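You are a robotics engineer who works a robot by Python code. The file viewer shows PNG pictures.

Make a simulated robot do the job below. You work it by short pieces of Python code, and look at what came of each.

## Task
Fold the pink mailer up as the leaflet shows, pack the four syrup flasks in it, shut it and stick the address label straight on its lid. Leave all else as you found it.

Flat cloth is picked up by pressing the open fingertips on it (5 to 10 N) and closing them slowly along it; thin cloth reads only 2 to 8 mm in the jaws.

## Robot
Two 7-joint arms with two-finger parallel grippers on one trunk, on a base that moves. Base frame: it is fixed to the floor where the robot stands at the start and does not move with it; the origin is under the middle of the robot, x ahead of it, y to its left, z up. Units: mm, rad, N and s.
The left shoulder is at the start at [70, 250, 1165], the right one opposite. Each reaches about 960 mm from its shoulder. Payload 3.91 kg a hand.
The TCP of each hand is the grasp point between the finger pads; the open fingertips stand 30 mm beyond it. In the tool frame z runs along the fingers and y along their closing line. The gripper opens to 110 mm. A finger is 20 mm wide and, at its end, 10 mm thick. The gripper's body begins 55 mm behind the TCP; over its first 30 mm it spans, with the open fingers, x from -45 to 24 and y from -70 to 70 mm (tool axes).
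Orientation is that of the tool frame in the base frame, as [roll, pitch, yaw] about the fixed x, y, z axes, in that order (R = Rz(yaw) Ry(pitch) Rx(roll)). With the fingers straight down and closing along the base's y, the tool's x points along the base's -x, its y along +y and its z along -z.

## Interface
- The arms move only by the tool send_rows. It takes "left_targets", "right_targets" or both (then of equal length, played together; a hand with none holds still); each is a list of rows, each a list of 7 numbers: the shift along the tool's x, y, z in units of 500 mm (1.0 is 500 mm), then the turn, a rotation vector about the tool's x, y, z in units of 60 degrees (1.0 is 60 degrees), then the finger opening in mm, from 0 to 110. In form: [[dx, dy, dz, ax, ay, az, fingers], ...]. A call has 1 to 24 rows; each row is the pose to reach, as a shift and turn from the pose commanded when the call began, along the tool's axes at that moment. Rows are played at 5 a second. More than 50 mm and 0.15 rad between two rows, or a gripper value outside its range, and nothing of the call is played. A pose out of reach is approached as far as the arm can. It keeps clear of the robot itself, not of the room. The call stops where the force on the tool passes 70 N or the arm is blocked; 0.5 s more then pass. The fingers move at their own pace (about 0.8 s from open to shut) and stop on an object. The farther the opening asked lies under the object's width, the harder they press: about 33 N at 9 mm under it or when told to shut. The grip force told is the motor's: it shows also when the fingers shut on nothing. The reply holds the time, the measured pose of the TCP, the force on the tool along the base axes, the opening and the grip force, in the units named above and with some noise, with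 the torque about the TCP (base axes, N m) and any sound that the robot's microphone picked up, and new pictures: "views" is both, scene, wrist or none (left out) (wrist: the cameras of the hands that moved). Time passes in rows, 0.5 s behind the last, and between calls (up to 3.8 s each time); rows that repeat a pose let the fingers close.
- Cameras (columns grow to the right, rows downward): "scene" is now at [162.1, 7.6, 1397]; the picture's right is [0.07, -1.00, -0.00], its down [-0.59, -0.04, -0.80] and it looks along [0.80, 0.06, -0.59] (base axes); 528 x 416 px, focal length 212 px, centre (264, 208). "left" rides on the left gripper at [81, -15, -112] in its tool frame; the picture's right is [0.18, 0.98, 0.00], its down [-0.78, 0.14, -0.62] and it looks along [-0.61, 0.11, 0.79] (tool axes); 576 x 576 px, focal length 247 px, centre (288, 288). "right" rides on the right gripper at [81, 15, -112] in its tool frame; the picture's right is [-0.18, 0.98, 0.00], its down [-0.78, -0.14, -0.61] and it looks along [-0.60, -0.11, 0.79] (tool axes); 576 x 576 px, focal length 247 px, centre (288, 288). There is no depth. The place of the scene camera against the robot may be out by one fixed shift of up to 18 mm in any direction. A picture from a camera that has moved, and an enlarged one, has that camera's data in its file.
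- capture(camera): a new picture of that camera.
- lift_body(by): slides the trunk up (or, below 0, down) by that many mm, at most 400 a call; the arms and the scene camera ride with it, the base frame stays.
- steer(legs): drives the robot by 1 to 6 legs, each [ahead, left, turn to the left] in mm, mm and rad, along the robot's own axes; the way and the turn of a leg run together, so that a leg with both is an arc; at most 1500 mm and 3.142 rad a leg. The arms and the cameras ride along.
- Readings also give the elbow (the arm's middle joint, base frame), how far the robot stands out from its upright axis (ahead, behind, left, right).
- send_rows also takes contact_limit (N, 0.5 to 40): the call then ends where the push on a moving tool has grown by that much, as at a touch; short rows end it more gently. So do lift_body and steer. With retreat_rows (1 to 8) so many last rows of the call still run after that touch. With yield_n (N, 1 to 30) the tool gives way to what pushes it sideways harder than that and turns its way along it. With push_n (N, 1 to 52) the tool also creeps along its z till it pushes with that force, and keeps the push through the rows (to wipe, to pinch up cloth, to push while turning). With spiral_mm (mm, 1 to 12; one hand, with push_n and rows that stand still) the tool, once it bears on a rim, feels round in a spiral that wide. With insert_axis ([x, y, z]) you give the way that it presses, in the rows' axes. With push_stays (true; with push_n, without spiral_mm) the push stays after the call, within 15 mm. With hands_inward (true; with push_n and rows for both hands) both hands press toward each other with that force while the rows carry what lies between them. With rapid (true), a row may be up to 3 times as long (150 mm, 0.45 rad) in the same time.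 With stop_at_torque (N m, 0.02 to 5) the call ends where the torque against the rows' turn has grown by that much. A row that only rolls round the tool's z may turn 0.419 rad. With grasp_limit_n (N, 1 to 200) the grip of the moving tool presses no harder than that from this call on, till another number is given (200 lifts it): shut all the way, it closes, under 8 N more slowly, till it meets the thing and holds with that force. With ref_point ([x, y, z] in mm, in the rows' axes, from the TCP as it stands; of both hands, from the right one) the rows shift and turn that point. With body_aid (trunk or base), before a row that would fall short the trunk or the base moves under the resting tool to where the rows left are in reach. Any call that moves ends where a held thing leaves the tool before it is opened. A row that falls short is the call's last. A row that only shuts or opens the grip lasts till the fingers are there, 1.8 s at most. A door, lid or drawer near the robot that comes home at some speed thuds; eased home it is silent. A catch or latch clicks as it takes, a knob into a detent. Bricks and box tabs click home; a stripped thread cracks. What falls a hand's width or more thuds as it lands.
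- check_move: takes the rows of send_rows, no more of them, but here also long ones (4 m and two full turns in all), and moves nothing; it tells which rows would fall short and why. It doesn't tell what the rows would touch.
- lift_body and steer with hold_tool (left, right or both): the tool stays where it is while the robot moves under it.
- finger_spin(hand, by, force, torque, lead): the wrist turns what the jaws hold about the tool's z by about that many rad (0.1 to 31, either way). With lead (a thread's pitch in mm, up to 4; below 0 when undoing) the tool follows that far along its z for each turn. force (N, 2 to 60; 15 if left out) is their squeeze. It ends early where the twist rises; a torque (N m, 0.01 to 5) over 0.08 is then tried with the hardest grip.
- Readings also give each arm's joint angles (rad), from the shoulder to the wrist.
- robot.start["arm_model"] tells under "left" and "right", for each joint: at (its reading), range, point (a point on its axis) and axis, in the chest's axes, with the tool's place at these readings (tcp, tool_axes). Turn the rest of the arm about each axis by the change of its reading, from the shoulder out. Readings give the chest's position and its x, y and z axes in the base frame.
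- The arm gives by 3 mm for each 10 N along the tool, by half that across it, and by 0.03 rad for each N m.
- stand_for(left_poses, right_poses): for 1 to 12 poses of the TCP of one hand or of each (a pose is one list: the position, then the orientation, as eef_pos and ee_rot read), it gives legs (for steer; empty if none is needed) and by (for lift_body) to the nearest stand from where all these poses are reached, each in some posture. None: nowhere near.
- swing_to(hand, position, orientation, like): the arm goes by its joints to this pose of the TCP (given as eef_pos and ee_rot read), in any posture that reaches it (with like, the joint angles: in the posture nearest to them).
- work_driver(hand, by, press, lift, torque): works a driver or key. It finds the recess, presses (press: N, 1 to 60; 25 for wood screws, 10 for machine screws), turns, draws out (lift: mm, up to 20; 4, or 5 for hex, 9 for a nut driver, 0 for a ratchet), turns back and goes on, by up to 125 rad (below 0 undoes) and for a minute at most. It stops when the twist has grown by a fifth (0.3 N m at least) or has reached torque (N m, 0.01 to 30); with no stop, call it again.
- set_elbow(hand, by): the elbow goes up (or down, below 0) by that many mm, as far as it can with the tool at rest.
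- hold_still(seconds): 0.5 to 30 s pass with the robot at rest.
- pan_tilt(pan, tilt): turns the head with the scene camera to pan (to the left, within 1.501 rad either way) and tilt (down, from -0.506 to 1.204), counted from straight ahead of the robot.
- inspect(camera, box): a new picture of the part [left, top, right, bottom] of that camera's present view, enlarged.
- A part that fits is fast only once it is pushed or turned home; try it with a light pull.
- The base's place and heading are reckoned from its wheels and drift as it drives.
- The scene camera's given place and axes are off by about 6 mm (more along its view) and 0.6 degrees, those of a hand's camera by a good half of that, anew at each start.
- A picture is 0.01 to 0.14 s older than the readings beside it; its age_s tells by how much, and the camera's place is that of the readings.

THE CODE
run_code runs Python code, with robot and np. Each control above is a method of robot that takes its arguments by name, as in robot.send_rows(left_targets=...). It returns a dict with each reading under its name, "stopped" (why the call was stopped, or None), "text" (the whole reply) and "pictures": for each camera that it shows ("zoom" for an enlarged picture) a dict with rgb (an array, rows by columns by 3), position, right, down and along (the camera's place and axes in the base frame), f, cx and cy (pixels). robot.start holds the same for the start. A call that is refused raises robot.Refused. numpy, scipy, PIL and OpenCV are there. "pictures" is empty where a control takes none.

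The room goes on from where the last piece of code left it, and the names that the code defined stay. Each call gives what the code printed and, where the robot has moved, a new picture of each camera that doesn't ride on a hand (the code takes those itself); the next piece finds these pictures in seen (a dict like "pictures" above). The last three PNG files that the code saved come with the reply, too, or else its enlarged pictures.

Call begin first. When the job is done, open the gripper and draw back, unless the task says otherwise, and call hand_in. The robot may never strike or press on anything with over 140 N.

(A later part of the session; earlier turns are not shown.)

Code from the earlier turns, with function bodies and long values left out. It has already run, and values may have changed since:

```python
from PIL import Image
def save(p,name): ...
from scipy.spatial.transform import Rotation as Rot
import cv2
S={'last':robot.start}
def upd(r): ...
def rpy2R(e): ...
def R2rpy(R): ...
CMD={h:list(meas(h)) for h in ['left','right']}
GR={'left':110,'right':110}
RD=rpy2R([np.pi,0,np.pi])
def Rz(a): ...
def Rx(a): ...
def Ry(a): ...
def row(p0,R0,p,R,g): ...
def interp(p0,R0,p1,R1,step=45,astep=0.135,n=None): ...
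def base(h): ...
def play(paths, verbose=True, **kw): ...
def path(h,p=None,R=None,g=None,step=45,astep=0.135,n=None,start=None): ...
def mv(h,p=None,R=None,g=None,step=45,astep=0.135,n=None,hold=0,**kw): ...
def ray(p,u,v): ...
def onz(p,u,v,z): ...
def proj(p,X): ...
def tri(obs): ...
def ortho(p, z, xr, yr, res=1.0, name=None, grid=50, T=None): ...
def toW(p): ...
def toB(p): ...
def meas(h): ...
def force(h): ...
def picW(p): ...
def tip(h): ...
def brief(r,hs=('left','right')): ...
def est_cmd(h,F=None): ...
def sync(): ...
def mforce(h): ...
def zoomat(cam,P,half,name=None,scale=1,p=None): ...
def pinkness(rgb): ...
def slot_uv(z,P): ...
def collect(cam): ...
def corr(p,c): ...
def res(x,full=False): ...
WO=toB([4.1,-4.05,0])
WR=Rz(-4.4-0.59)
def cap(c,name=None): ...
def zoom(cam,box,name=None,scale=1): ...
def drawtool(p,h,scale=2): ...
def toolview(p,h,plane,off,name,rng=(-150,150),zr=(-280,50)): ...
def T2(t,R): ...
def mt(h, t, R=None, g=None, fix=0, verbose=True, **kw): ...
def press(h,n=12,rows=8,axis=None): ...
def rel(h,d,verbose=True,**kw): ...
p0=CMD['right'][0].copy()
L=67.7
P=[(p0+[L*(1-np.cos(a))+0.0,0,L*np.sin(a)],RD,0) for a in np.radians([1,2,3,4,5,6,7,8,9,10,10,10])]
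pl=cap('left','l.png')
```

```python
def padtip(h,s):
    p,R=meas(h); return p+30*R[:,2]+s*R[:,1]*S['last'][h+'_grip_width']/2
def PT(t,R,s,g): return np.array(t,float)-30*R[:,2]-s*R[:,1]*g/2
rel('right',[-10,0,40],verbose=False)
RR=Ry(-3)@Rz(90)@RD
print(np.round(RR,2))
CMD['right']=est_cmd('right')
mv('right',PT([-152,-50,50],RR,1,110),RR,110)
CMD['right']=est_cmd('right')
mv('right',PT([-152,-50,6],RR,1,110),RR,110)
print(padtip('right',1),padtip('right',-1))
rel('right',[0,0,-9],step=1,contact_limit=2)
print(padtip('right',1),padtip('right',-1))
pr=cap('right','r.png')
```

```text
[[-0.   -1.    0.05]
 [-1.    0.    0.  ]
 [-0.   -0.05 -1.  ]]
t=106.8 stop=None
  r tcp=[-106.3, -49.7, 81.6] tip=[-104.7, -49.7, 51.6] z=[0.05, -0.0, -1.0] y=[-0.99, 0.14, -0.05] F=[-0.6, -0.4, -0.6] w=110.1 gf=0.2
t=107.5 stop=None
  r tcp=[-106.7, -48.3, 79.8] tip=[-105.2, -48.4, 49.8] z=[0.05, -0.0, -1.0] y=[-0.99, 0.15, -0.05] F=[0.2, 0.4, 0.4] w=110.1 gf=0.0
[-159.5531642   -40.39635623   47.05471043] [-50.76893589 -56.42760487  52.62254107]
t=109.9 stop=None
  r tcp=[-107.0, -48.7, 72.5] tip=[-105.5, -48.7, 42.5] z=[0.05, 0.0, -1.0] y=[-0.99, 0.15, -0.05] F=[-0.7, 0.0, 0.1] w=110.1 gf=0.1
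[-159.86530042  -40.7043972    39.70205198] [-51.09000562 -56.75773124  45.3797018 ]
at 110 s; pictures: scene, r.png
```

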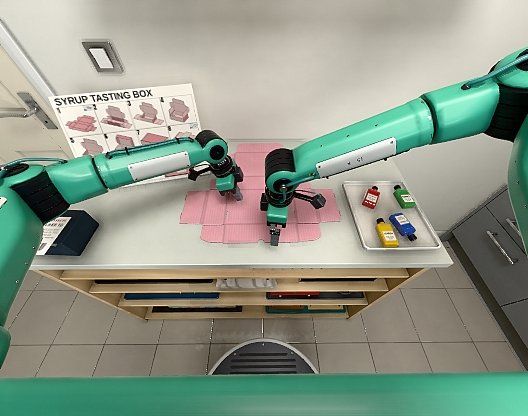

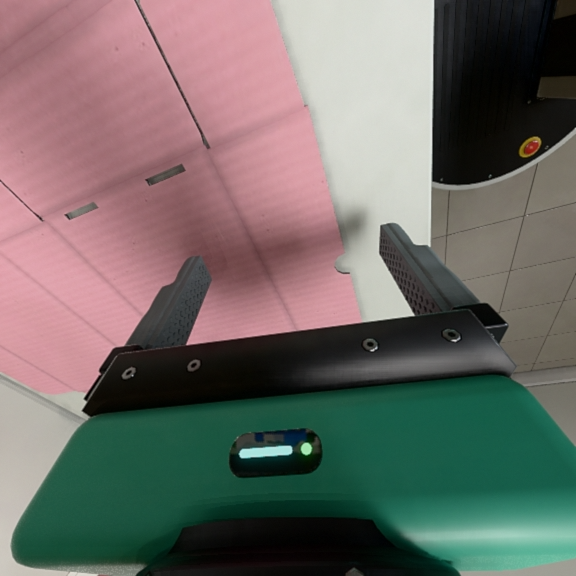

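```python
print(S['last']['text'])
def chk(h,p,R,g=None):
    CMD[h]=est_cmd(h)
    p0,R0=CMD[h]
    r=robot.check_move(**{h+'_targets':[row(p0,R0,p,R,GR[h] if g is None else g)]})
    print(r['text'])
chk('right',PT([-152,-50,6],RR,1,110),RR)
chk('right',PT([-152,-50,6],Ry(-3)@Rz(-90)@RD,-1,110),Ry(-3)@Rz(-90)@RD)
```

```text
time_s: 109.9
left_eef_pos: [769.3, -224.6, 914.0]
left_ee_rot: [3.136, 0.267, 1.482]
left_ft_force: [-0.3, -0.7, 10.2]
left_still pressing with: 12
left_moment: [0.01, -0.04, 0.0]
left_grip_width: 0.0
left_finger_force: 18.7
left_joint angles: [1.299, 0.534, -1.536, 1.541, 1.48, -1.232, -0.595]
left_elbow: [578.5, 144.0, 1146.4]
right_eef_pos: [620.9, -339.6, 953.0]
right_ee_rot: [-3.09, 0.008, -1.804]
right_ft_force: [-0.7, 0.1, 0.1]
right_moment: [-0.01, -0.03, 0.0]
right_grip_width: 110.1
right_finger_force: 0.1
right_joint angles: [1.78, 0.353, -2.07, 1.951, -1.597, 1.105, -2.99]
right_elbow: [553.1, -666.5, 1311.5]
right joints allow a turn about the tool's z of: [5.934, 0.0]
trunk travel left (down, up): [-672.0, 268.0]
robot x, y, heading: [136.8, -255.1, -0.083]
stands out: [682.0, 290.0, 510.0, 448.0]
chest position: [142.7, -259.9, 1240.5]
chest axes: [[0.9968, -0.08, -0.0034], [0.08, 0.9968, -0.0002], [0.0034, -0.0001, 1.0]]
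head pan, tilt: [0.0, 0.901]
right hand would fall short: row 1 (row 1: joint 7 at its end (1 is at the shoulder); short by 33.0 mm and 0.14 rad; another posture of the arm reaches the last pose; with body_aid the robot looks for a place from which the rows are in reach)
every row is in reach
at 110 s; pictures: scene
```

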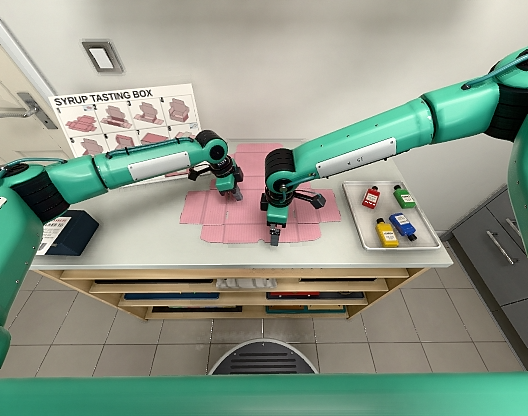

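```python
_play=play
def play(paths,verbose=True,**kw):
    tgt={h:v[-1] for h,v in paths.items()}
    r=_play(paths,verbose=verbose,**kw)
    if not r['stopped'] and 'push_n' not in kw and 'yield_n' not in kw:
        for h,(p,R,g) in tgt.items():
            pm,Rm=est_cmd(h)
            e=np.linalg.norm(pm-p); a=np.linalg.norm(Rot.from_matrix(Rm.T@R).as_rotvec())
            if e>7 or a>0.05:
                print('  ** %s SHORT by %.1f mm %.3f rad; joints %s'%(h,e,a,r[h+'_joint angles'])); CMD[h]=est_cmd(h); r['short']=True
    elif r['stopped'] and not verbose: print('  ** stopped:',r['stopped'][:110])
    return r
def swing(h,p,R,like=None):
    kw={} if like is None else {'like':[float(v) for v in like]}
    r=upd(robot.swing_to(hand=h,position=toB(p).tolist(),orientation=R2rpy(WR@R).tolist(),**kw))
    CMD[h]=est_cmd(h); brief(r,[h]); print(r[h+'_joint angles']); return r
CMD['right']=est_cmd('right')
mv('right',[-107,-60,200],Rz(60)@RD)
mv('right',[-130,-330,300],Rz(30)@RD)
q=S['last']['right_joint angles'];print(q)
like=q[:4]+[q[4]+np.pi,-q[5],q[6]+np.pi]
swing('right',[-130,-330,300],Rz(30)@RD,like)
```

```text
t=111.1 stop=None
  r tcp=[-105.5, -56.6, 198.3] tip=[-105.5, -56.6, 168.3] z=[-0.0, 0.0, -1.0] y=[-0.87, 0.5, 0.0] F=[0.8, 0.2, 0.1] w=110.1 gf=0.1
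t=113.0 stop=None
  r tcp=[-128.7, -329.4, 299.7] tip=[-128.7, -329.2, 269.7] z=[0.0, 0.01, -1.0] y=[-0.5, 0.86, 0.0] F=[1.0, -0.3, 0.0] w=110.1 gf=0.0
[2.283, 1.124, -2.021, 2.1, -1.218, 1.595, -2.751]
t=118.9 stop=None
  r tcp=[-129.0, -330.5, 299.6] tip=[-128.9, -330.5, 269.6] z=[0.0, 0.0, -1.0] y=[-0.5, 0.86, -0.0] F=[0.1, 0.4, -0.3] w=110.1 gf=0.1
[2.213, 1.141, -1.946, 2.107, 1.897, -1.623, 0.405]
at 119 s; pictures: scene
```

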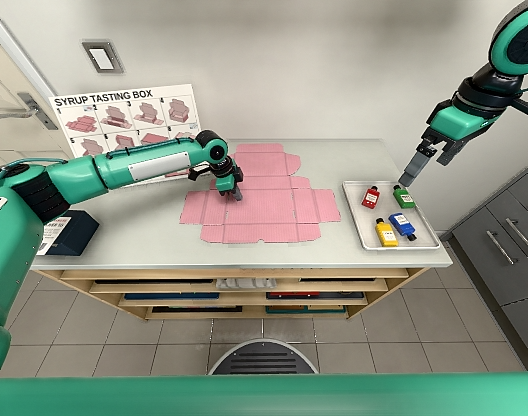

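```python
CMD['right']=est_cmd('right')
mv('right',PT([-152,-55,120],RR,1,110),RR,110)
CMD['right']=est_cmd('right')
mv('right',PT([-150,-50,20],RR,1,110),RR,110,verbose=False)
CMD['right']=est_cmd('right')
mv('right',PT([-150,-50,5],RR,1,110),RR,110,verbose=False)
print(padtip('right',1),padtip('right',-1))
rel('right',[0,0,-9],step=1,contact_limit=2)
print(padtip('right',1),padtip('right',-1))
brief(S['last'])
z=zoomat('right',padtip('right',1),60,'z1.png',1.5)
```

```text
t=121.8 stop=None
  r tcp=[-98.5, -55.1, 155.8] tip=[-97.1, -55.2, 125.8] z=[0.05, -0.0, -1.0] y=[-1.0, 0.0, -0.05] F=[-0.1, -0.8, 0.1] w=110.1 gf=0.1
[-152.36317823  -50.05025416    4.49435685] [-42.42141607 -49.86034886  10.39205731]
t=125.5 stop=stopped in row 7 (right hand): the force on the tool changed by as much as was asked; the commanded pose now lies on the row's line, as far along as the tool got
  r tcp=[-98.7, -49.6, 32.9] tip=[-97.1, -49.5, 2.9] z=[0.05, 0.0, -1.0] y=[-1.0, -0.0, -0.05] F=[0.0, 0.0, 0.6] w=110.1 gf=0.0
  !! stopped in row 7 (right hand): the force on the tool changed by as much as was asked; the commanded pose now lies on the row's line, as far along as the tool got
[-1.52099108e+02 -4.96256756e+01 -5.64314651e-03] [-42.15734586 -49.43577034   5.89205731]
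t=125.5 stop=stopped in row 7 (right hand): the force on the tool changed by as much as was asked; the commanded pose now lies on the row's line, as far along as the tool got
  l tcp=[30.6, 78.5, 33.5] tip=[30.8, 70.6, 4.6] z=[0.01, -0.26, -0.96] y=[1.0, -0.0, 0.01] F=[1.0, -0.0, 12.5] w=0.0 gf=18.4
  r tcp=[-98.7, -49.6, 32.9] tip=[-97.1, -49.5, 2.9] z=[0.05, 0.0, -1.0] y=[-1.0, -0.0, -0.05] F=[0.0, 0.0, 0.6] w=110.1 gf=0.0
  !! stopped in row 7 (right hand): the force on the tool changed by as much as was asked; the commanded pose now lies on the row's line, as far along as the tool got
at 126 s; pictures: scene, z1.png
```

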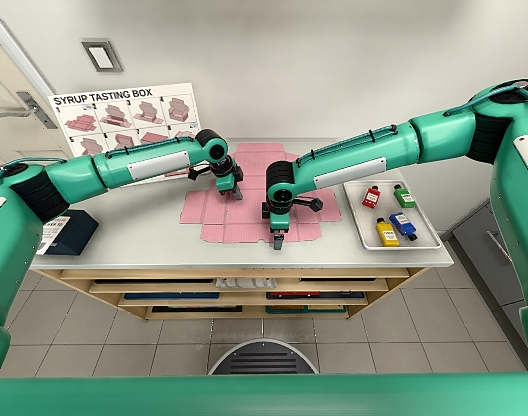

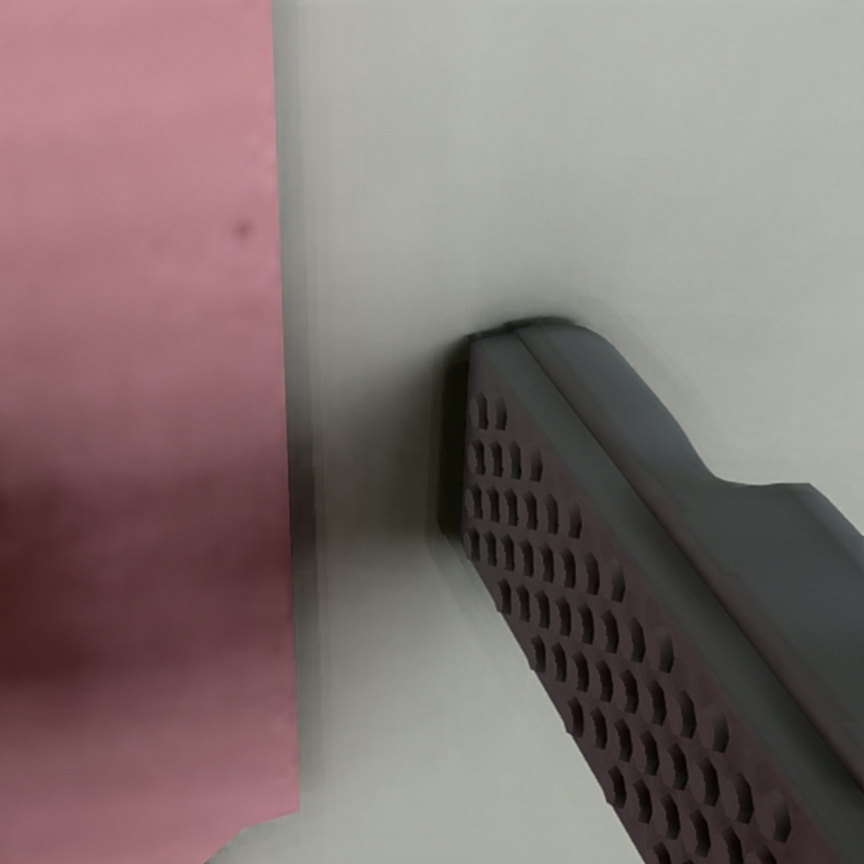

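```python
def axis_t(h,v): return [float(a) for a in CMD[h][1].T@np.array(v,float)]
rel('right',[14,0,0.2],step=0.8,contact_limit=2.5)
print(padtip('right',1))
CMD['right']=est_cmd('right')
p0=CMD['right'][0].copy(); L=67.7
P=[(p0,RR,110)]*4+[(p0+[L*(1-np.cos(a))+0.0,0,L*np.sin(a)],RR,110) for a in np.radians([1,2,3,4,5,6,7,8,9,10,10,10])]
r=play({'right':P},push_n=4,insert_axis=axis_t('right',[1,0,0]))
print(padtip('right',1),mforce('right'))
z=zoomat('right',padtip('right',1),100,'z1.png',1.5)
```

```text
t=129.5 stop=stopped in row 17 (right hand): the force on the tool changed by as much as was asked; the commanded pose now lies on the row's line, as far along as the tool got
  r tcp=[-86.1, -49.8, 32.8] tip=[-84.4, -49.7, 2.8] z=[0.06, 0.0, -1.0] y=[-1.0, -0.0, -0.06] F=[1.3, -0.6, 0.8] w=109.9 gf=0.0
  !! stopped in row 17 (right hand): the force on the tool changed by as much as was asked; the commanded pose now lies on the row's line, as far along as the tool got
[-139.26809129  -49.84435231   -0.20663279]
t=133.0 stop=None
  r tcp=[-74.7, -50.6, 43.6] tip=[-73.2, -50.8, 13.6] z=[0.05, -0.0, -1.0] y=[-1.0, 0.01, -0.05] F=[1.0, 0.7, 0.1] w=110.0 gf=0.0
[-128.16605976  -50.38278914   11.01762227] [-0.06807669  0.20485498  0.3       ]
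at 133 s; pictures: scene, z1.png
```

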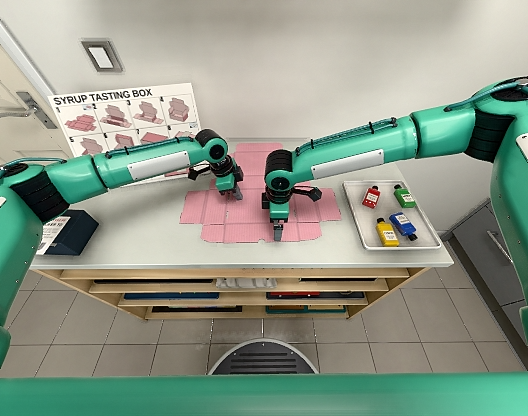

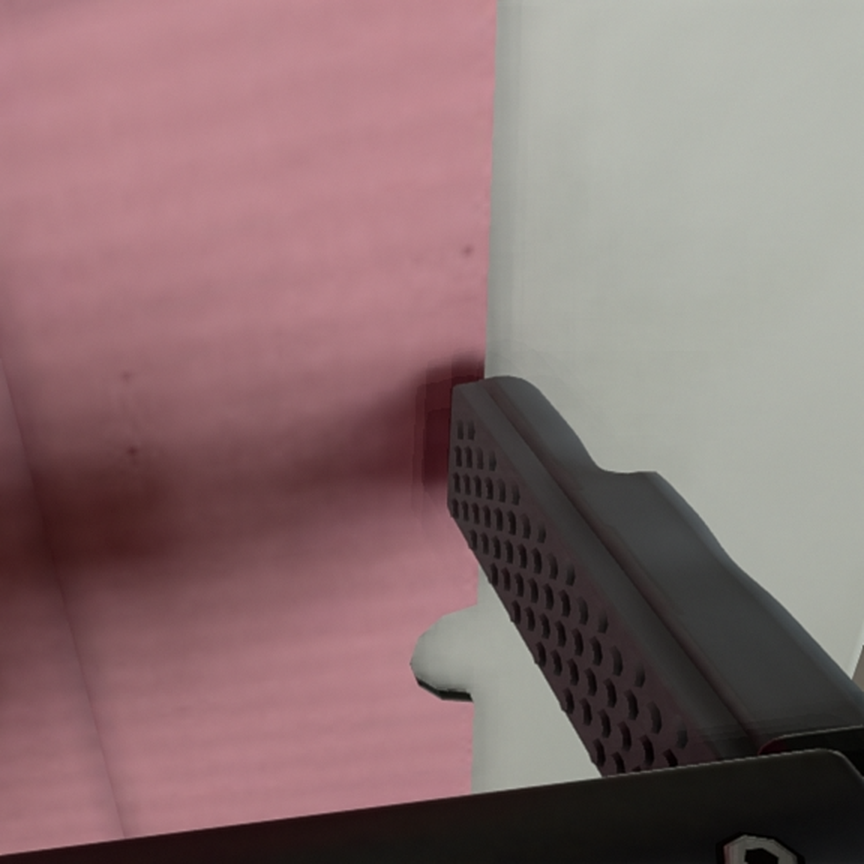

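```python
SL0=np.array([[39.3,109.45,2.8],[-39.3,109.45,2.8],[39.3,-109.45,2.8],[-39.3,-109.45,2.8]])
BX={'o':np.zeros(3),'a':0.}
def bw(P): return np.array(P,float)@Rz(BX['a']).T+BX['o']
def slots(cam,idx=range(4)):
    p=cap(cam); out={}
    for i in idx:
        P=bw(SL0[i]); uv=proj(p,P)
        if not(10<uv[0]<p['rgb'].shape[1]-10 and 10<uv[1]<p['rgb'].shape[0]-10): continue
        z=zoomat(cam,P,48,p=p); u=slot_uv(z,P)
        if u is not None: out[i]=onz(z,u[0],u[1],2.8)
    for i in out: print(cam,i,np.round(out[i]-SL0[i],1))
    return out
slots('left');slots('right')
CMD['right']=est_cmd('right')
mv('right',PT([-148,-50,11],RR,1,110),RR,110,verbose=False)
rel('right',[0,0,-14],step=1,contact_limit=2,verbose=False)
print(padtip('right',1))
ims=[]
def look(h,s,half=48):
    z=zoomat(h,padtip(h,s),half); return cv2.resize(z['rgb'],(384,384),interpolation=cv2.INTER_AREA)
CMD['right']=est_cmd('right')
for k in range(14):
    r=mv('right',CMD['right'][0]+[0.8,0,0],hold=2,verbose=False)
    print(np.round(padtip('right',1),1),np.round(mforce('right'),1),r['right_grip_width'])
    if mforce('right')[0]<-4: break
ims.append(look('right',1))
Image.fromarray(np.hstack(ims)).save('o1.png')
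```

```text
left 0 [ 1.2 -0.  -0. ]
left 1 [ 1.2 -1.4 -0. ]
right 2 [7.5 0.6 0. ]
right 3 [ 7. -1.  0.]
  ** stopped: stopped in row 14 (right hand): the force on the tool changed by as much as was asked; the commanded pose now 
[-150.00800649  -49.39144519   -0.70960902]
[-146.9  -48.3    0.6] [ 0.1 -0.2  0.1] 110.0
[-147.5  -49.4   -0.2] [ 0.2 -0.2  0.2] 110.0
[-146.5  -49.9    1.1] [0.3 0.2 0.1] 110.0
[-146.5  -49.9    1.1] [-0.  -0.3 -0.2] 110.0
[-145.2  -49.5    0.3] [ 0.   0.2 -0.2] 110.0
[-144.3  -49.6   -0.2] [ 0.2 -0.5  0. ] 110.0
[-144.9  -49.4    0.8] [-0.2 -0.1 -0.1] 110.0
[-144.1  -49.     1.6] [0.2 0.2 0.1] 110.0
[-140.7  -50.3    1.3] [-0.  -0.3  0.3] 110.0
[-140.9  -49.4    0.9] [ 0.1  0.3 -0.2] 110.0
[-140.6  -49.6   -0.5] [ 0.1 -0.1 -0.1] 110.0
[-139.8  -49.3    1.2] [-0.4  0.4  0.1] 110.0
[-138.   -49.6    1.3] [ 0.2 -0.2 -0.3] 110.0
[-137.6  -50.6    1.1] [-0.  -0.5  0.1] 110.0
at 147 s; pictures: scene, o1.png
```

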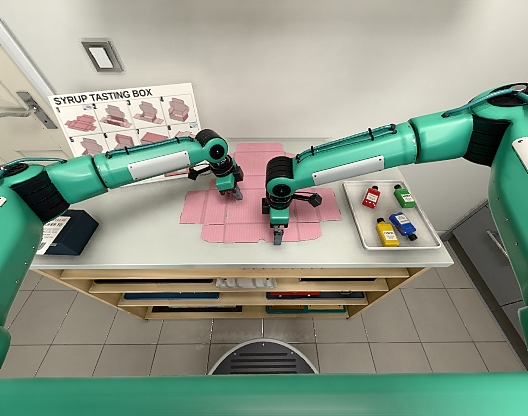

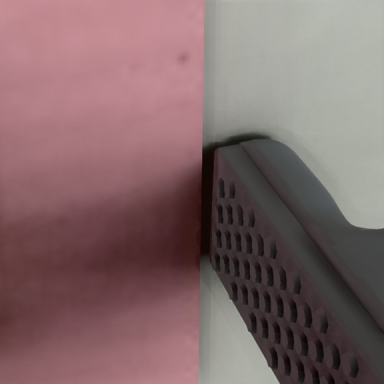

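```python
def recenter(out):
    global WO,WR
    A=np.array([SL0[i][:2] for i in out]);B=np.array([out[i][:2] for i in out])
    a0=A.mean(0);b0=B.mean(0);A=A-a0;B=B-b0
    ang=np.degrees(np.arctan2((A[:,0]*B[:,1]-A[:,1]*B[:,0]).sum(),(A*B).sum()))
    o=np.r_[b0,0]-Rz(ang)@np.r_[a0,0]
    print('shift',np.round(o,1),'ang',round(ang,2))
    shiftW(o,ang)
def shiftW(o,ang):
    global WO,WR
    WO=toB(o); WR=WR@Rz(ang); sync()
    print('W origin',np.round(WO,1),'heading',np.round(np.degrees(np.arctan2(WR[1,0],WR[0,0])),2))
rel('right',[-8,0,3],verbose=False)
o=slots('left');o.update(slots('right'))
recenter(o)
rel('left',[0,0,25],verbose=False)
RL=Rx(-20)@Rz(-90)@RD
mt('left',[75,40,25],RL,g=110,hold=3)
mt('left',[75,40,8],RL,verbose=False)
mt('left',[75,40,0],RL,step=1.5,contact_limit=3)
press('left',22,axis=[0,0,-1])
print(S['last']['left_moment'])
```

```text
left 0 [ 1.2 -0.1 -0. ]
left 1 [ 1.2 -1.5  0. ]
right 2 [6.7 1.  0. ]
right 3 [ 6.5 -0.5  0. ]
shift [ 3.9 -0.3  0. ] ang 1.38
W origin [ 735.6 -301.   880.5] heading -3.61
t=149.8 stop=None
  l tcp=[73.6, 49.3, 53.3] tip=[73.6, 39.3, 25.0] z=[-0.0, -0.33, -0.94] y=[1.0, -0.0, 0.0] F=[-0.4, 0.2, 0.1] w=109.4 gf=0.1
  ** stopped: stopped in row 3 (left hand): the force on the tool changed by as much as was asked; the commanded pose now li
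t=151.7 stop=stopped in row 3 (left hand): the force on the tool changed by as much as was asked; the commanded pose now lies on the row's line, as far along as the tool got
  l tcp=[75.6, 49.5, 33.1] tip=[75.6, 39.2, 4.9] z=[-0.0, -0.34, -0.94] y=[1.0, 0.0, -0.0] F=[0.5, 0.4, 0.8] w=109.4 gf=0.0
  !! stopped in row 3 (left hand): the force on the tool changed by as much as was asked; the commanded pose now lies on the row's line, as far along as the tool got
t=153.7 stop=None
  l tcp=[75.8, 49.6, 32.6] tip=[75.8, 39.3, 4.4] z=[0.0, -0.34, -0.94] y=[1.0, 0.0, -0.0] F=[-5.2, 1.7, 21.4] w=109.4 gf=0.0
[0.03, 0.1, 0.06]
at 154 s; pictures: scene, 247_zoom.png, 248_zoom.png, 249_zoom.png
```

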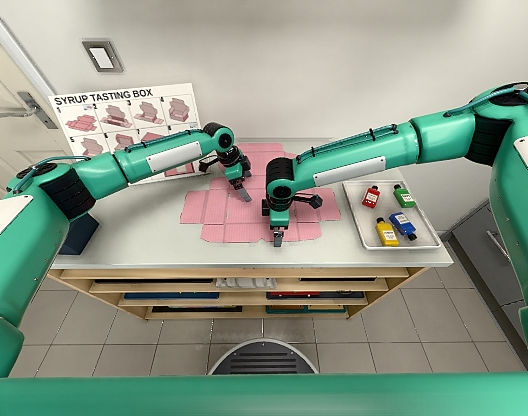

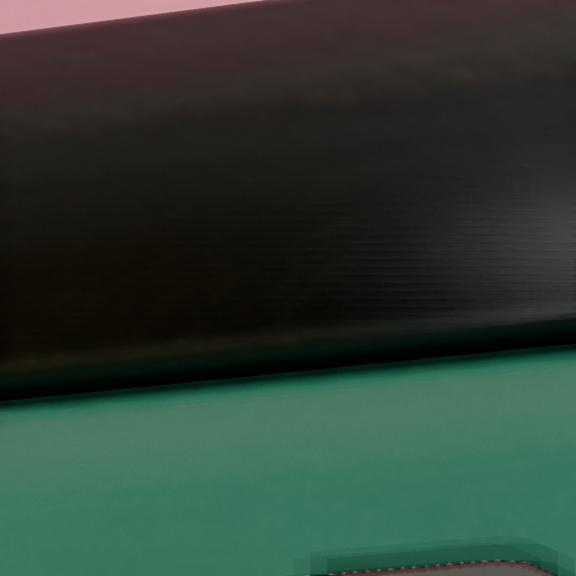

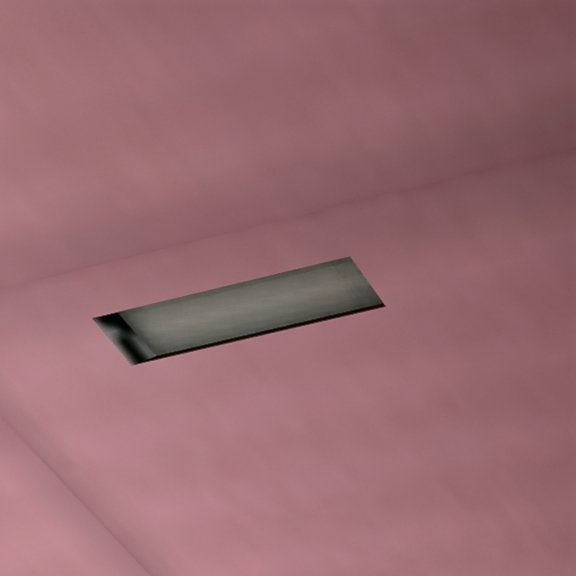

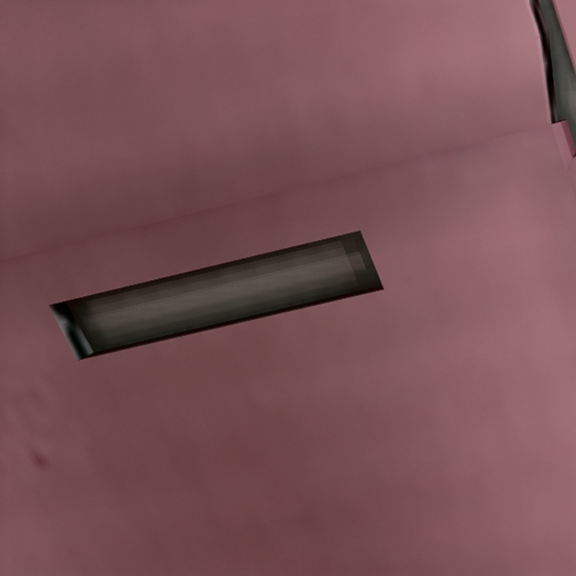

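```python
CMD['right']=est_cmd('right')
mv('right',PT([-149,-35,4],RR,1,110),RR,110,verbose=False)
rel('right',[0,0,-8],step=1,contact_limit=2,verbose=False)
print(padtip('right',1))
rel('right',[12,0,-0.3],step=0.8,contact_limit=4,verbose=False)
print(padtip('right',1),force('right'))
CMD['right']=est_cmd('right')
r=play({'right':[(CMD['right'][0],RR,110)]*6},push_n=5,insert_axis=axis_t('right',[1,0,0]))
print(padtip('right',1),mforce('right'))
ims=[look('right',1)]
for k in range(2):
    p0=CMD['right'][0].copy()
    r=play({'right':[(p0+[0,0,0.5*i],RR,110) for i in [1,2,3,4,5,6,6,6]]},push_n=5,insert_axis=axis_t('right',[1,0,0]),verbose=False)
    print(padtip('right',1),mforce('right'),r['stopped'])
    ims.append(look('right',1))
    if mforce('right')[0]>-1.5: break
Image.fromarray(np.hstack(ims)).save('o1.png')
```

```text
** stopped: stopped in row 6 (right hand): the force on the tool changed by as much as was asked; the commanded pose now l
[-148.0263038   -34.18833938    0.6245938 ]
  ** stopped: stopped in row 13 (right hand): the force on the tool changed by as much as was asked; the commanded pose now 
[-1.41291553e+02 -3.26085698e+01 -8.95287410e-02] [-0.30569927  0.08091945  0.2       ]
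t=160.3 stop=None
  r tcp=[-88.6, -34.8, 33.5] tip=[-87.1, -34.7, 3.5] z=[0.05, 0.0, -1.0] y=[-1.0, 0.0, -0.05] F=[-5.5, -0.0, 0.6] w=110.0 gf=0.0
[-142.03127429  -34.71459661    0.75704251] [-4.63457652 -0.23216475 -0.09      ]
[-141.69281978  -34.86100932    3.10358091] [-4.76863426 -0.33079803 -0.99      ] None
[-141.42488506  -34.34311842    6.00358091] [-4.7395007  -1.11051031 -1.3       ] None
at 164 s; pictures: scene, o1.png
```

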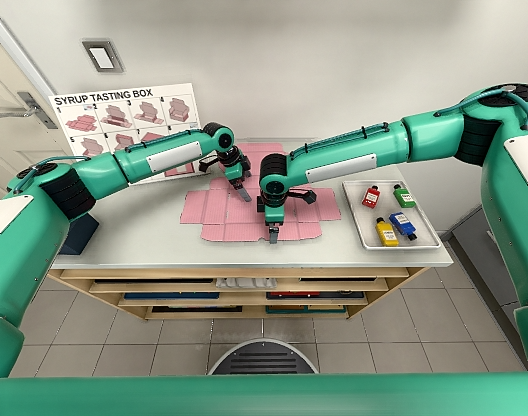

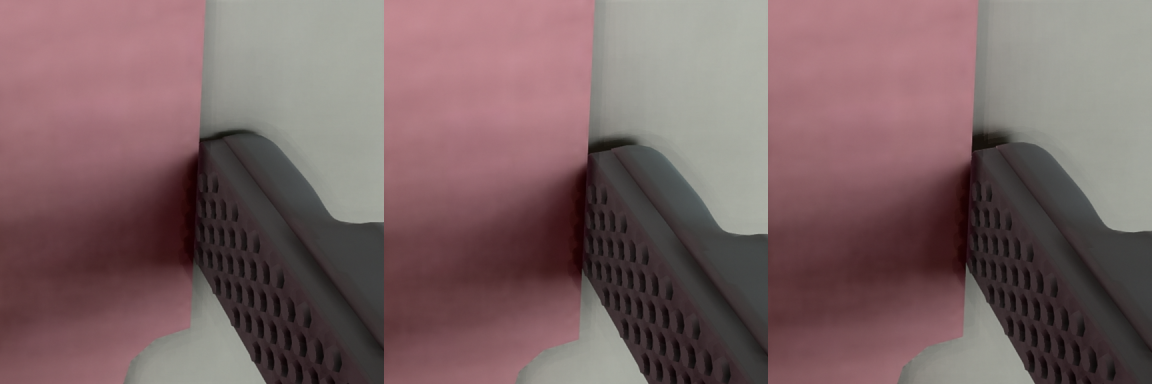

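```python
ims=[]
a0=np.degrees(np.arcsin(6/L))
for a1 in [12,22,34,46]:
    p0=CMD['right'][0].copy()
    A=np.radians(np.linspace(a0,a1,9)[1:].tolist()+[a1]*2); b=np.radians(a0)
    r=play({'right':[(p0+[L*(np.cos(b)-np.cos(a)),0,L*(np.sin(a)-np.sin(b))],RR,110) for a in A]},push_n=5,insert_axis=axis_t('right',[np.cos(b),0,-np.sin(b)]),verbose=False)
    t=padtip('right',1);F=mforce('right');an=np.arctan2(t[2],-74.3-t[0])
    print(np.round(t,1),np.round(F,1),'ang',np.degrees(an).round(1),'r',np.hypot(t[2],-74.3-t[0]).round(1),'perp',(-F[0]*np.sin(an)-F[2]*np.cos(an)).round(2),r['stopped'])
    ims.append(look('right',1,80)); a0=a1
    if np.linalg.norm(F)<1.5: break
Image.fromarray(np.hstack(ims)).save('o1.png')
```

```text
[-133.4  -33.9   15.7] [-0.2  0.   0.1] ang 14.9 r 61.1 perp -0.08 None
at 166 s; pictures: scene, o1.png
```

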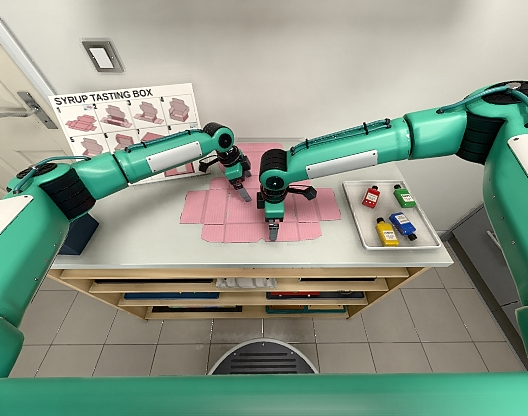

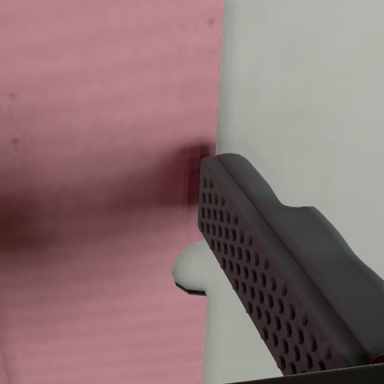

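```python
CMD['right']=est_cmd('right')
mv('right',PT([-149,-35,14],RR,1,110),RR,110,verbose=False)
CMD['right']=est_cmd('right')
mv('right',PT([-148,-35,4],RR,1,110),RR,110,verbose=False)
rel('right',[0,0,-8],step=1,contact_limit=2,verbose=False)
print(padtip('right',1))
ims=[look('right',1)]
CMD['right']=est_cmd('right')
r=play({'right':[(CMD['right'][0],RR,0)]*5},grasp_limit_n=4)
print(padtip('right',1),mforce('right'))
ims.append(look('right',1))
Image.fromarray(np.hstack(ims)).save('o1.png')
```

```text
** stopped: stopped in row 6 (right hand): the force on the tool changed by as much as was asked; the commanded pose now l
[-148.36941572  -35.31630808    0.42444766]
t=171.7 stop=None
  r tcp=[-95.7, -34.9, 32.6] tip=[-94.3, -34.9, 2.6] z=[0.05, 0.0, -1.0] y=[-1.0, -0.0, -0.05] F=[-5.7, 0.7, -0.2] w=90.6 gf=2.9
[-139.51285455  -35.01726451    0.43503069] [-1.6891668  -0.06644943  0.49      ]
at 172 s; pictures: scene, o1.png
```

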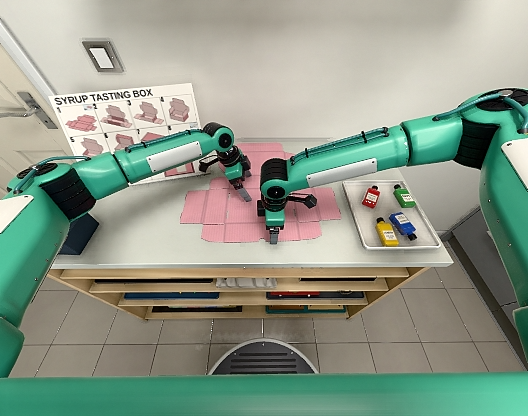

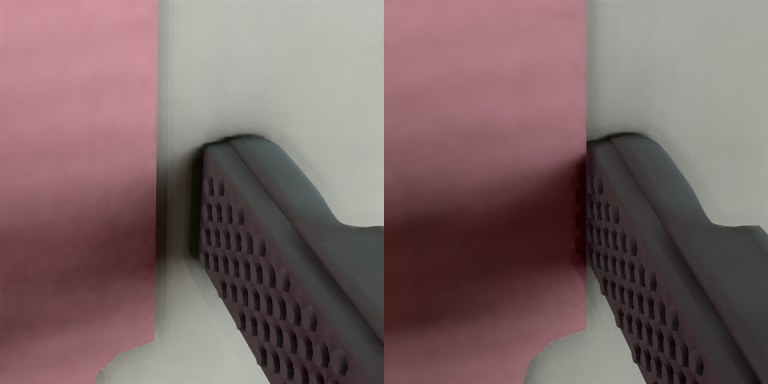

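```python
r=upd(robot.hold_still(seconds=0.6)); print(mforce('right'),r['right_grip_width'],r['right_finger_force'],padtip('right',1))
CMD['right']=est_cmd('right')
w=r['right_grip_width']
t0=CMD['right'][0]+30*CMD['right'][1][:,2]+CMD['right'][1][:,1]*w/2
P=[]
for a,th in [(1,3),(2.2,4),(3.5,7),(5,11),(6.5,15),(8,19),(10,23),(12,27),(14,30),(17,30),(20,30),(20,30),(20,30)]:
    R=Ry(-th)@Rz(90)@RD; a=np.radians(a)
    P.append((PT(t0+[L*(1-np.cos(a)),0,L*np.sin(a)],R,1,w),R,0))
r=play({'right':P})
print(padtip('right',1),mforce('right'))
Image.fromarray(look('right',1,100)).save('o1.png')
```

```text
[-6.26296495  0.3264506   0.16      ] 90.6 2.8 [-139.47100095  -35.11088642    0.52267361]
t=177.7 stop=None
  r tcp=[-109.5, -35.1, 72.3] tip=[-94.3, -35.1, 46.5] z=[0.51, 0.0, -0.86] y=[-0.86, 0.0, -0.51] F=[-0.7, 0.3, -0.7] w=58.5 gf=0.0
[-119.4244541   -35.05655498   31.583134  ] [-0.13297966  0.20203072 -0.05      ]
at 178 s; pictures: scene, o1.png
```

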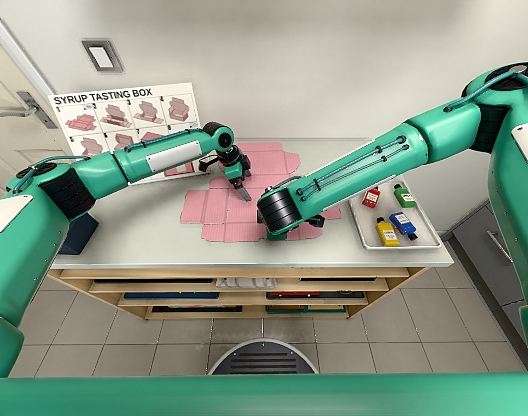

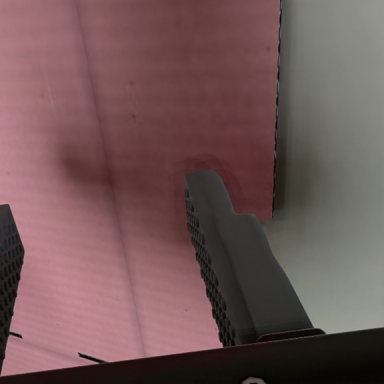

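```python
ANG=dict(F=0,B=0,FL=0,FR=0,BL=0,BR=0,L=0,R=0,Ls=0,Rs=0,Li=0,Ri=0,lid=0,tuck=0,dL=0,dR=0)
ZT=2.4
def hinge(axis,pt,a):
    R=Rot.from_rotvec(np.array(axis,float)*np.radians(a)).as_matrix(); pt=np.array([pt[0],pt[1],ZT])
    M=np.eye(4);M[:3,:3]=R;M[:3,3]=pt-R@pt;return M
def frames(A):
    T={'floor':np.eye(4)}
    T['F']=hinge([0,1,0],[-74.3,0],A['F']);T['B']=hinge([0,-1,0],[74.3,0],A['B'])
    T['lid']=T['B']@hinge([0,-1,0],[142.5,0],A['lid']);T['tuck']=T['lid']@hinge([0,-1,0],[288,0],A['tuck'])
    for n,s in (('L',1),('R',-1)):
        T['F'+n]=T['F']@hinge([s,0,0],[0,113*s],A['F'+n]);T['B'+n]=T['B']@hinge([s,0,0],[0,113*s],A['B'+n])
        T[n]=hinge([s,0,0],[0,116*s],A[n]);T[n+'s']=T[n]@hinge([s,0,0],[0,184.5*s],A[n+'s']);T[n+'i']=T[n+'s']@hinge([s,0,0],[0,191.3*s],A[n+'i'])
        T['d'+n]=T['lid']@hinge([s,0,0],[0,105*s],A['d'+n])
    return T
POLY={'floor':[(-74.3,-116),(-74.3,116),(74.3,116),(74.3,-116)],
 'F':[(-74.3,-113),(-74.3,113),(-142,113),(-142,11),(-135,8),(-131,0),(-135,-8),(-142,-11),(-142,-113)],
 'B':[(74.3,-113),(74.3,113),(142.5,113),(142.5,-113)],
 'lid':[(142.5,-105),(142.5,105),(288,105),(288,-105)],
 'tuck':[(288,-100),(288,100),(335,100),(346,95),(351,84),(351,-84),(346,-95),(335,-100)]}
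for n,s in (('L',1),('R',-1)):
    ear=[(77.5,113),(77.5,179),(81,182.5),(124.5,182.5),(137,157),(140,113)]
    POLY['F'+n]=[(-x,y*s) for x,y in ear];POLY['B'+n]=[(x,y*s) for x,y in ear]
    POLY[n]=[(-76,116*s),(76,116*s),(76,184.5*s),(-76,184.5*s)]
    POLY[n+'s']=[(-72,184.5*s),(72,184.5*s),(72,191.3*s),(-72,191.3*s)]
    POLY[n+'i']=[(x,y*s) for x,y in [(-72,191.3),(72,191.3),(68.5,257),(53,257),(51,260),(27,260),(25,257),(-25,257),(-27,260),(-51,260),(-53,257),(-68.5,257)]]
    POLY['d'+n]=[(x,y*s) for x,y in [(145,105),(148,118),(160,135),(180,150),(205,163.5),(261,163.5),(281,105)]]
def mp(name,xy,A=None,dz=0):
    T=frames(A or ANG)[name]; xy=np.array(xy,float)
    P=np.concatenate([xy,np.full(xy.shape[:-1]+(1,),ZT+dz)],-1)
    return P@T[:3,:3].T+T[:3,3]
def overlay(p,A=None,scale=2,names=None,col=(0,0,255),im=None):
    if im is None: im=cv2.resize(p['rgb'],None,fx=scale,fy=scale,interpolation=cv2.INTER_CUBIC)
    for n in (names or POLY):
        P=mp(n,POLY[n],A)
        if ((P-p['position'])@p['along']).min()<10: continue
        uv=(proj(p,P)*scale-0.5)*16
        cv2.polylines(im,[uv.astype(np.int32)],True,col,1,cv2.LINE_AA,4)
    return im
def show(*ims,name='o1.png',h=None):
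    h=h or max(i.shape[0] for i in ims)
    Image.fromarray(np.hstack([cv2.resize(i,(int(i.shape[1]*h/i.shape[0]),h),interpolation=cv2.INTER_AREA) for i in ims])).save(name)
CMD['right']=est_cmd('right')
mv('right',[-120,-200,130],Rz(60)@RD,110,grasp_limit_n=200)
sync()
z=zoomat('scene',[-90,60,0],55)
im=overlay(z,names=['floor','F','FL','L'])
im=overlay(z,dict(ANG,F=10),names=['F','FL'],col=(0,160,0),im=im)
show(im)
```

```text
t=181.8 stop=None
  r tcp=[-121.0, -200.9, 130.9] tip=[-121.0, -200.9, 100.9] z=[0.0, 0.0, -1.0] y=[-0.86, 0.5, -0.0] F=[0.2, -0.1, -0.3] w=109.9 gf=0.0
at 182 s; pictures: scene, o1.png
```

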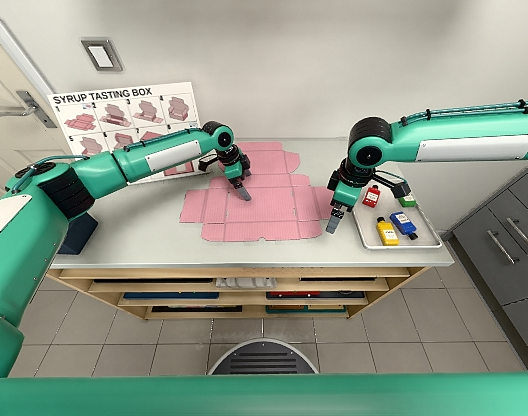

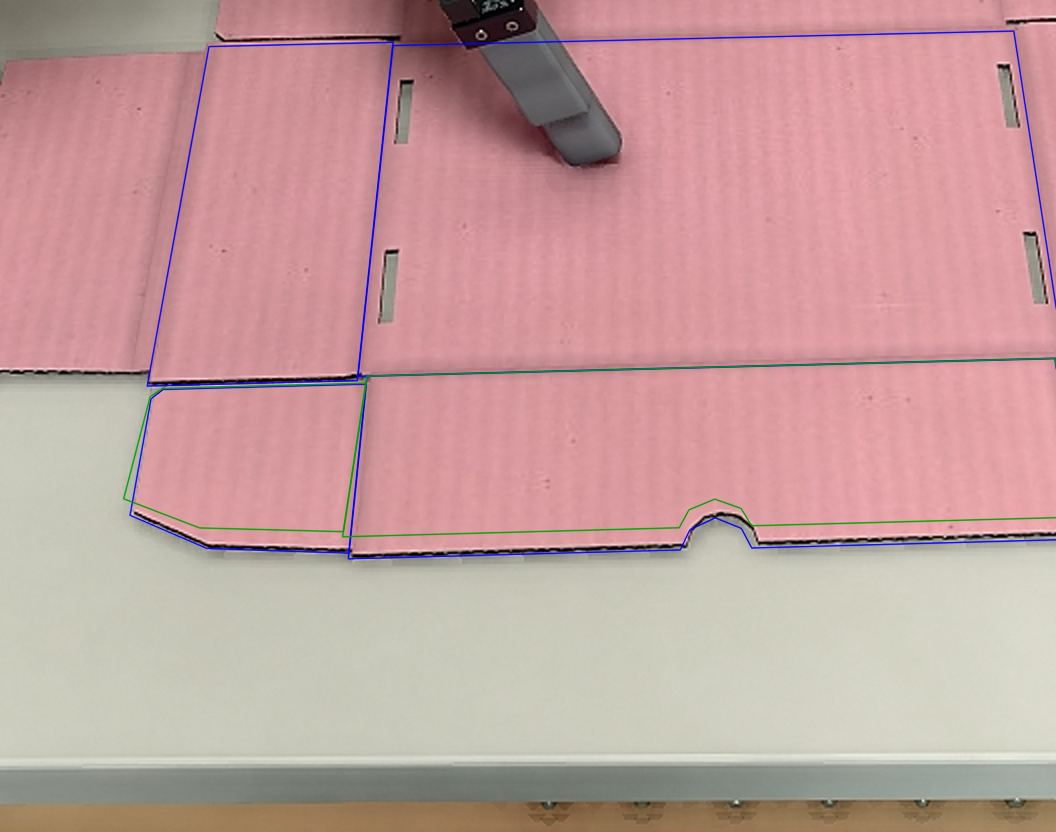

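```python
print(onz(z,50,380,0),onz(z,500,377,0))
mv('right',[-150,-260,200],Rz(60)@RD,verbose=False)
press('left',10,axis=[0,0,-1])
CMD['left']=est_cmd('left')
p0,R0=CMD['left']
r=play({'left':path('left',p0+[-100,0,0],step=6)},push_n=10,insert_axis=axis_t('left',[0,0,-1]),push_stays=True)
z=zoomat('scene',[-130,0,0],90)
show(ortho(z,2.4,(-300,50),(-280,280),0.6,grid=50))
```

```text
[-204.26089052  179.27071155    0.        ] [-210.26177     -80.59216959    0.        ]
t=184.8 stop=None
  l tcp=[75.2, 50.1, 33.4] tip=[75.3, 39.7, 5.3] z=[0.0, -0.35, -0.94] y=[1.0, 0.01, 0.0] F=[2.8, 1.1, 9.1] w=109.4 gf=0.1
t=188.6 stop=None
  l tcp=[-21.8, 50.9, 33.9] tip=[-21.8, 40.5, 5.8] z=[0.0, -0.35, -0.94] y=[1.0, 0.0, -0.0] F=[3.8, -0.2, 8.8] w=109.4 gf=0.1
at 189 s; pictures: scene, o1.png
```

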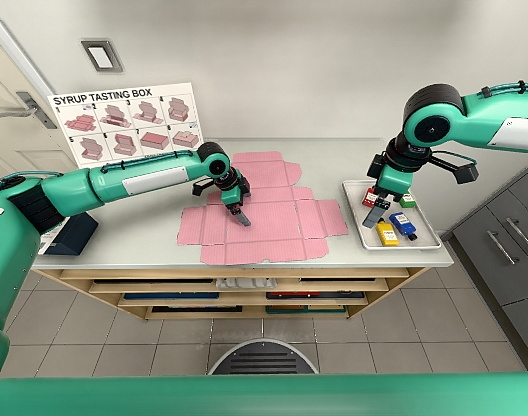

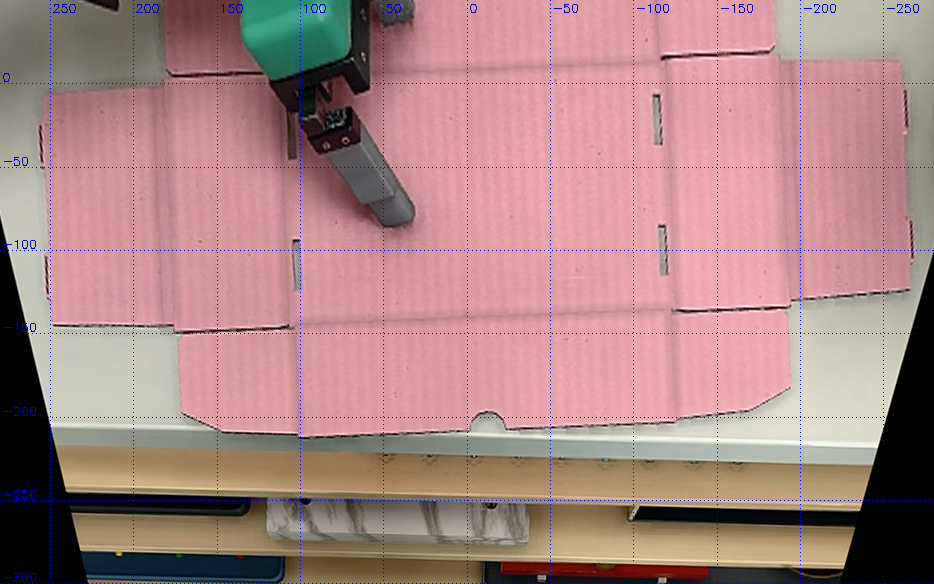

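```python
rel('left',[0,0,25],verbose=False)
RL=Rz(-90)@RD
mt('left',[0,-6,25],RL,verbose=False)
mt('left',[0,-6,0],RL,step=2,contact_limit=3)
press('left',8,axis=[0,0,-1])
CMD['left']=est_cmd('left')
p0,R0=CMD['left']
r=play({'left':path('left',p0+[-38,0,0],Rz(-3.5)@RL,step=4)},push_n=8,insert_axis=axis_t('left',[0,0,-1]),push_stays=True)
z=zoomat('scene',[-130,0,0],90)
show(ortho(z,2.4,(-300,50),(-280,280),0.6,grid=50))
```

```text
** stopped: stopped in row 13 (left hand): the force on the tool changed by as much as was asked; the commanded pose now l
t=193.7 stop=stopped in row 13 (left hand): the force on the tool changed by as much as was asked; the commanded pose now lies on the row's line, as far along as the tool got
  l tcp=[-0.9, -6.9, 32.6] tip=[-0.8, -7.0, 2.6] z=[0.0, -0.0, -1.0] y=[1.0, 0.0, 0.0] F=[-0.1, 0.1, 1.3] w=109.4 gf=0.1
  !! stopped in row 13 (left hand): the force on the tool changed by as much as was asked; the commanded pose now lies on the row's line, as far along as the tool got
t=195.4 stop=None
  l tcp=[-0.7, -7.4, 32.3] tip=[-0.7, -7.5, 2.3] z=[-0.0, -0.0, -1.0] y=[1.0, 0.0, -0.0] F=[-0.2, 1.3, 8.8] w=109.3 gf=0.0
t=197.8 stop=None
  l tcp=[-37.7, -7.8, 33.7] tip=[-37.7, -7.8, 3.7] z=[0.0, -0.0, -1.0] y=[1.0, -0.06, 0.0] F=[2.2, -0.3, 8.5] w=108.8 gf=0.2
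at 198 s; pictures: scene, o1.png
```

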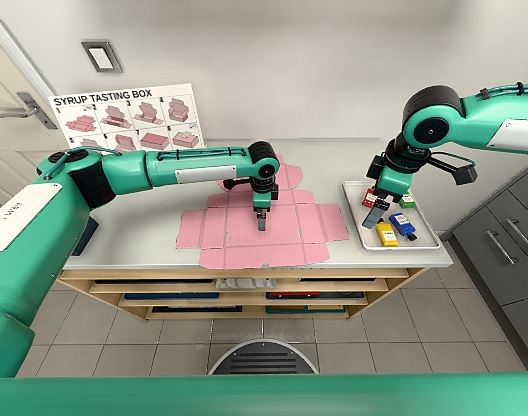

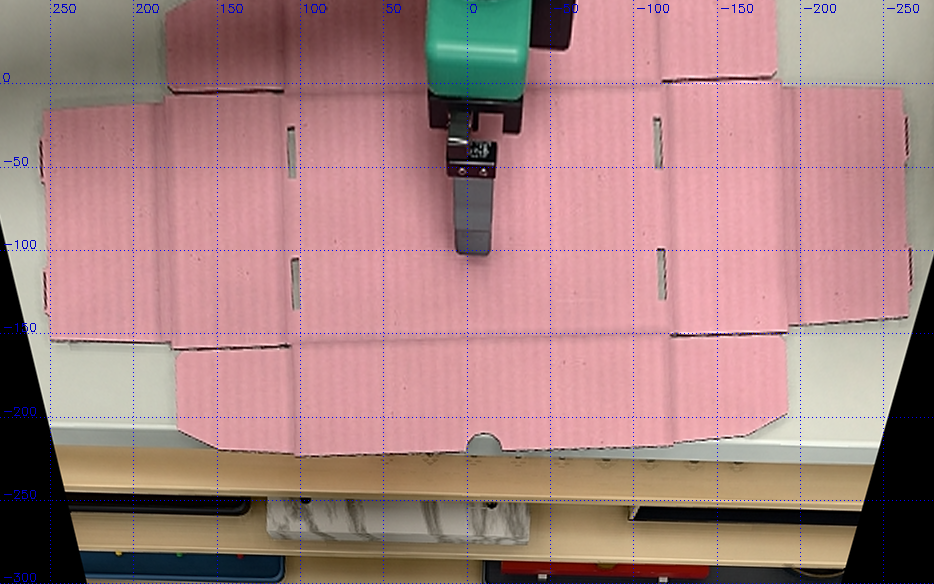

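```python
rel('left',[0,0,20],verbose=False)
RL=Rz(-90)@RD
mt('left',[20,-30,15],RL,verbose=False)
mt('left',[20,-30,0],RL,step=2,contact_limit=3,verbose=False)
press('left',20,axis=[0,0,-1])
CMD['left']=est_cmd('left')
p0,R0=CMD['left']
r=play({'left':path('left',p0+[-42,0,0],Rz(-3.5)@RL,step=6)},push_n=20,insert_axis=axis_t('left',[0,0,-1]),push_stays=True)
z=zoomat('scene',[-130,0,0],90)
show(ortho(z,2.4,(-300,50),(-280,280),0.6,grid=50))
```

```text
** stopped: stopped in row 8 (left hand): the force on the tool changed by as much as was asked; the commanded pose now li
t=203.3 stop=None
  l tcp=[21.2, -28.9, 32.3] tip=[21.3, -28.7, 2.3] z=[0.0, 0.0, -1.0] y=[1.0, 0.0, 0.0] F=[-2.4, 2.4, 19.4] w=109.6 gf=0.1
t=205.2 stop=None
  l tcp=[-17.6, -29.3, 32.7] tip=[-17.6, -29.3, 2.7] z=[-0.0, -0.0, -1.0] y=[1.0, -0.06, -0.0] F=[6.0, 1.4, 21.2] w=108.8 gf=0.0
at 205 s; pictures: scene, o1.png
```

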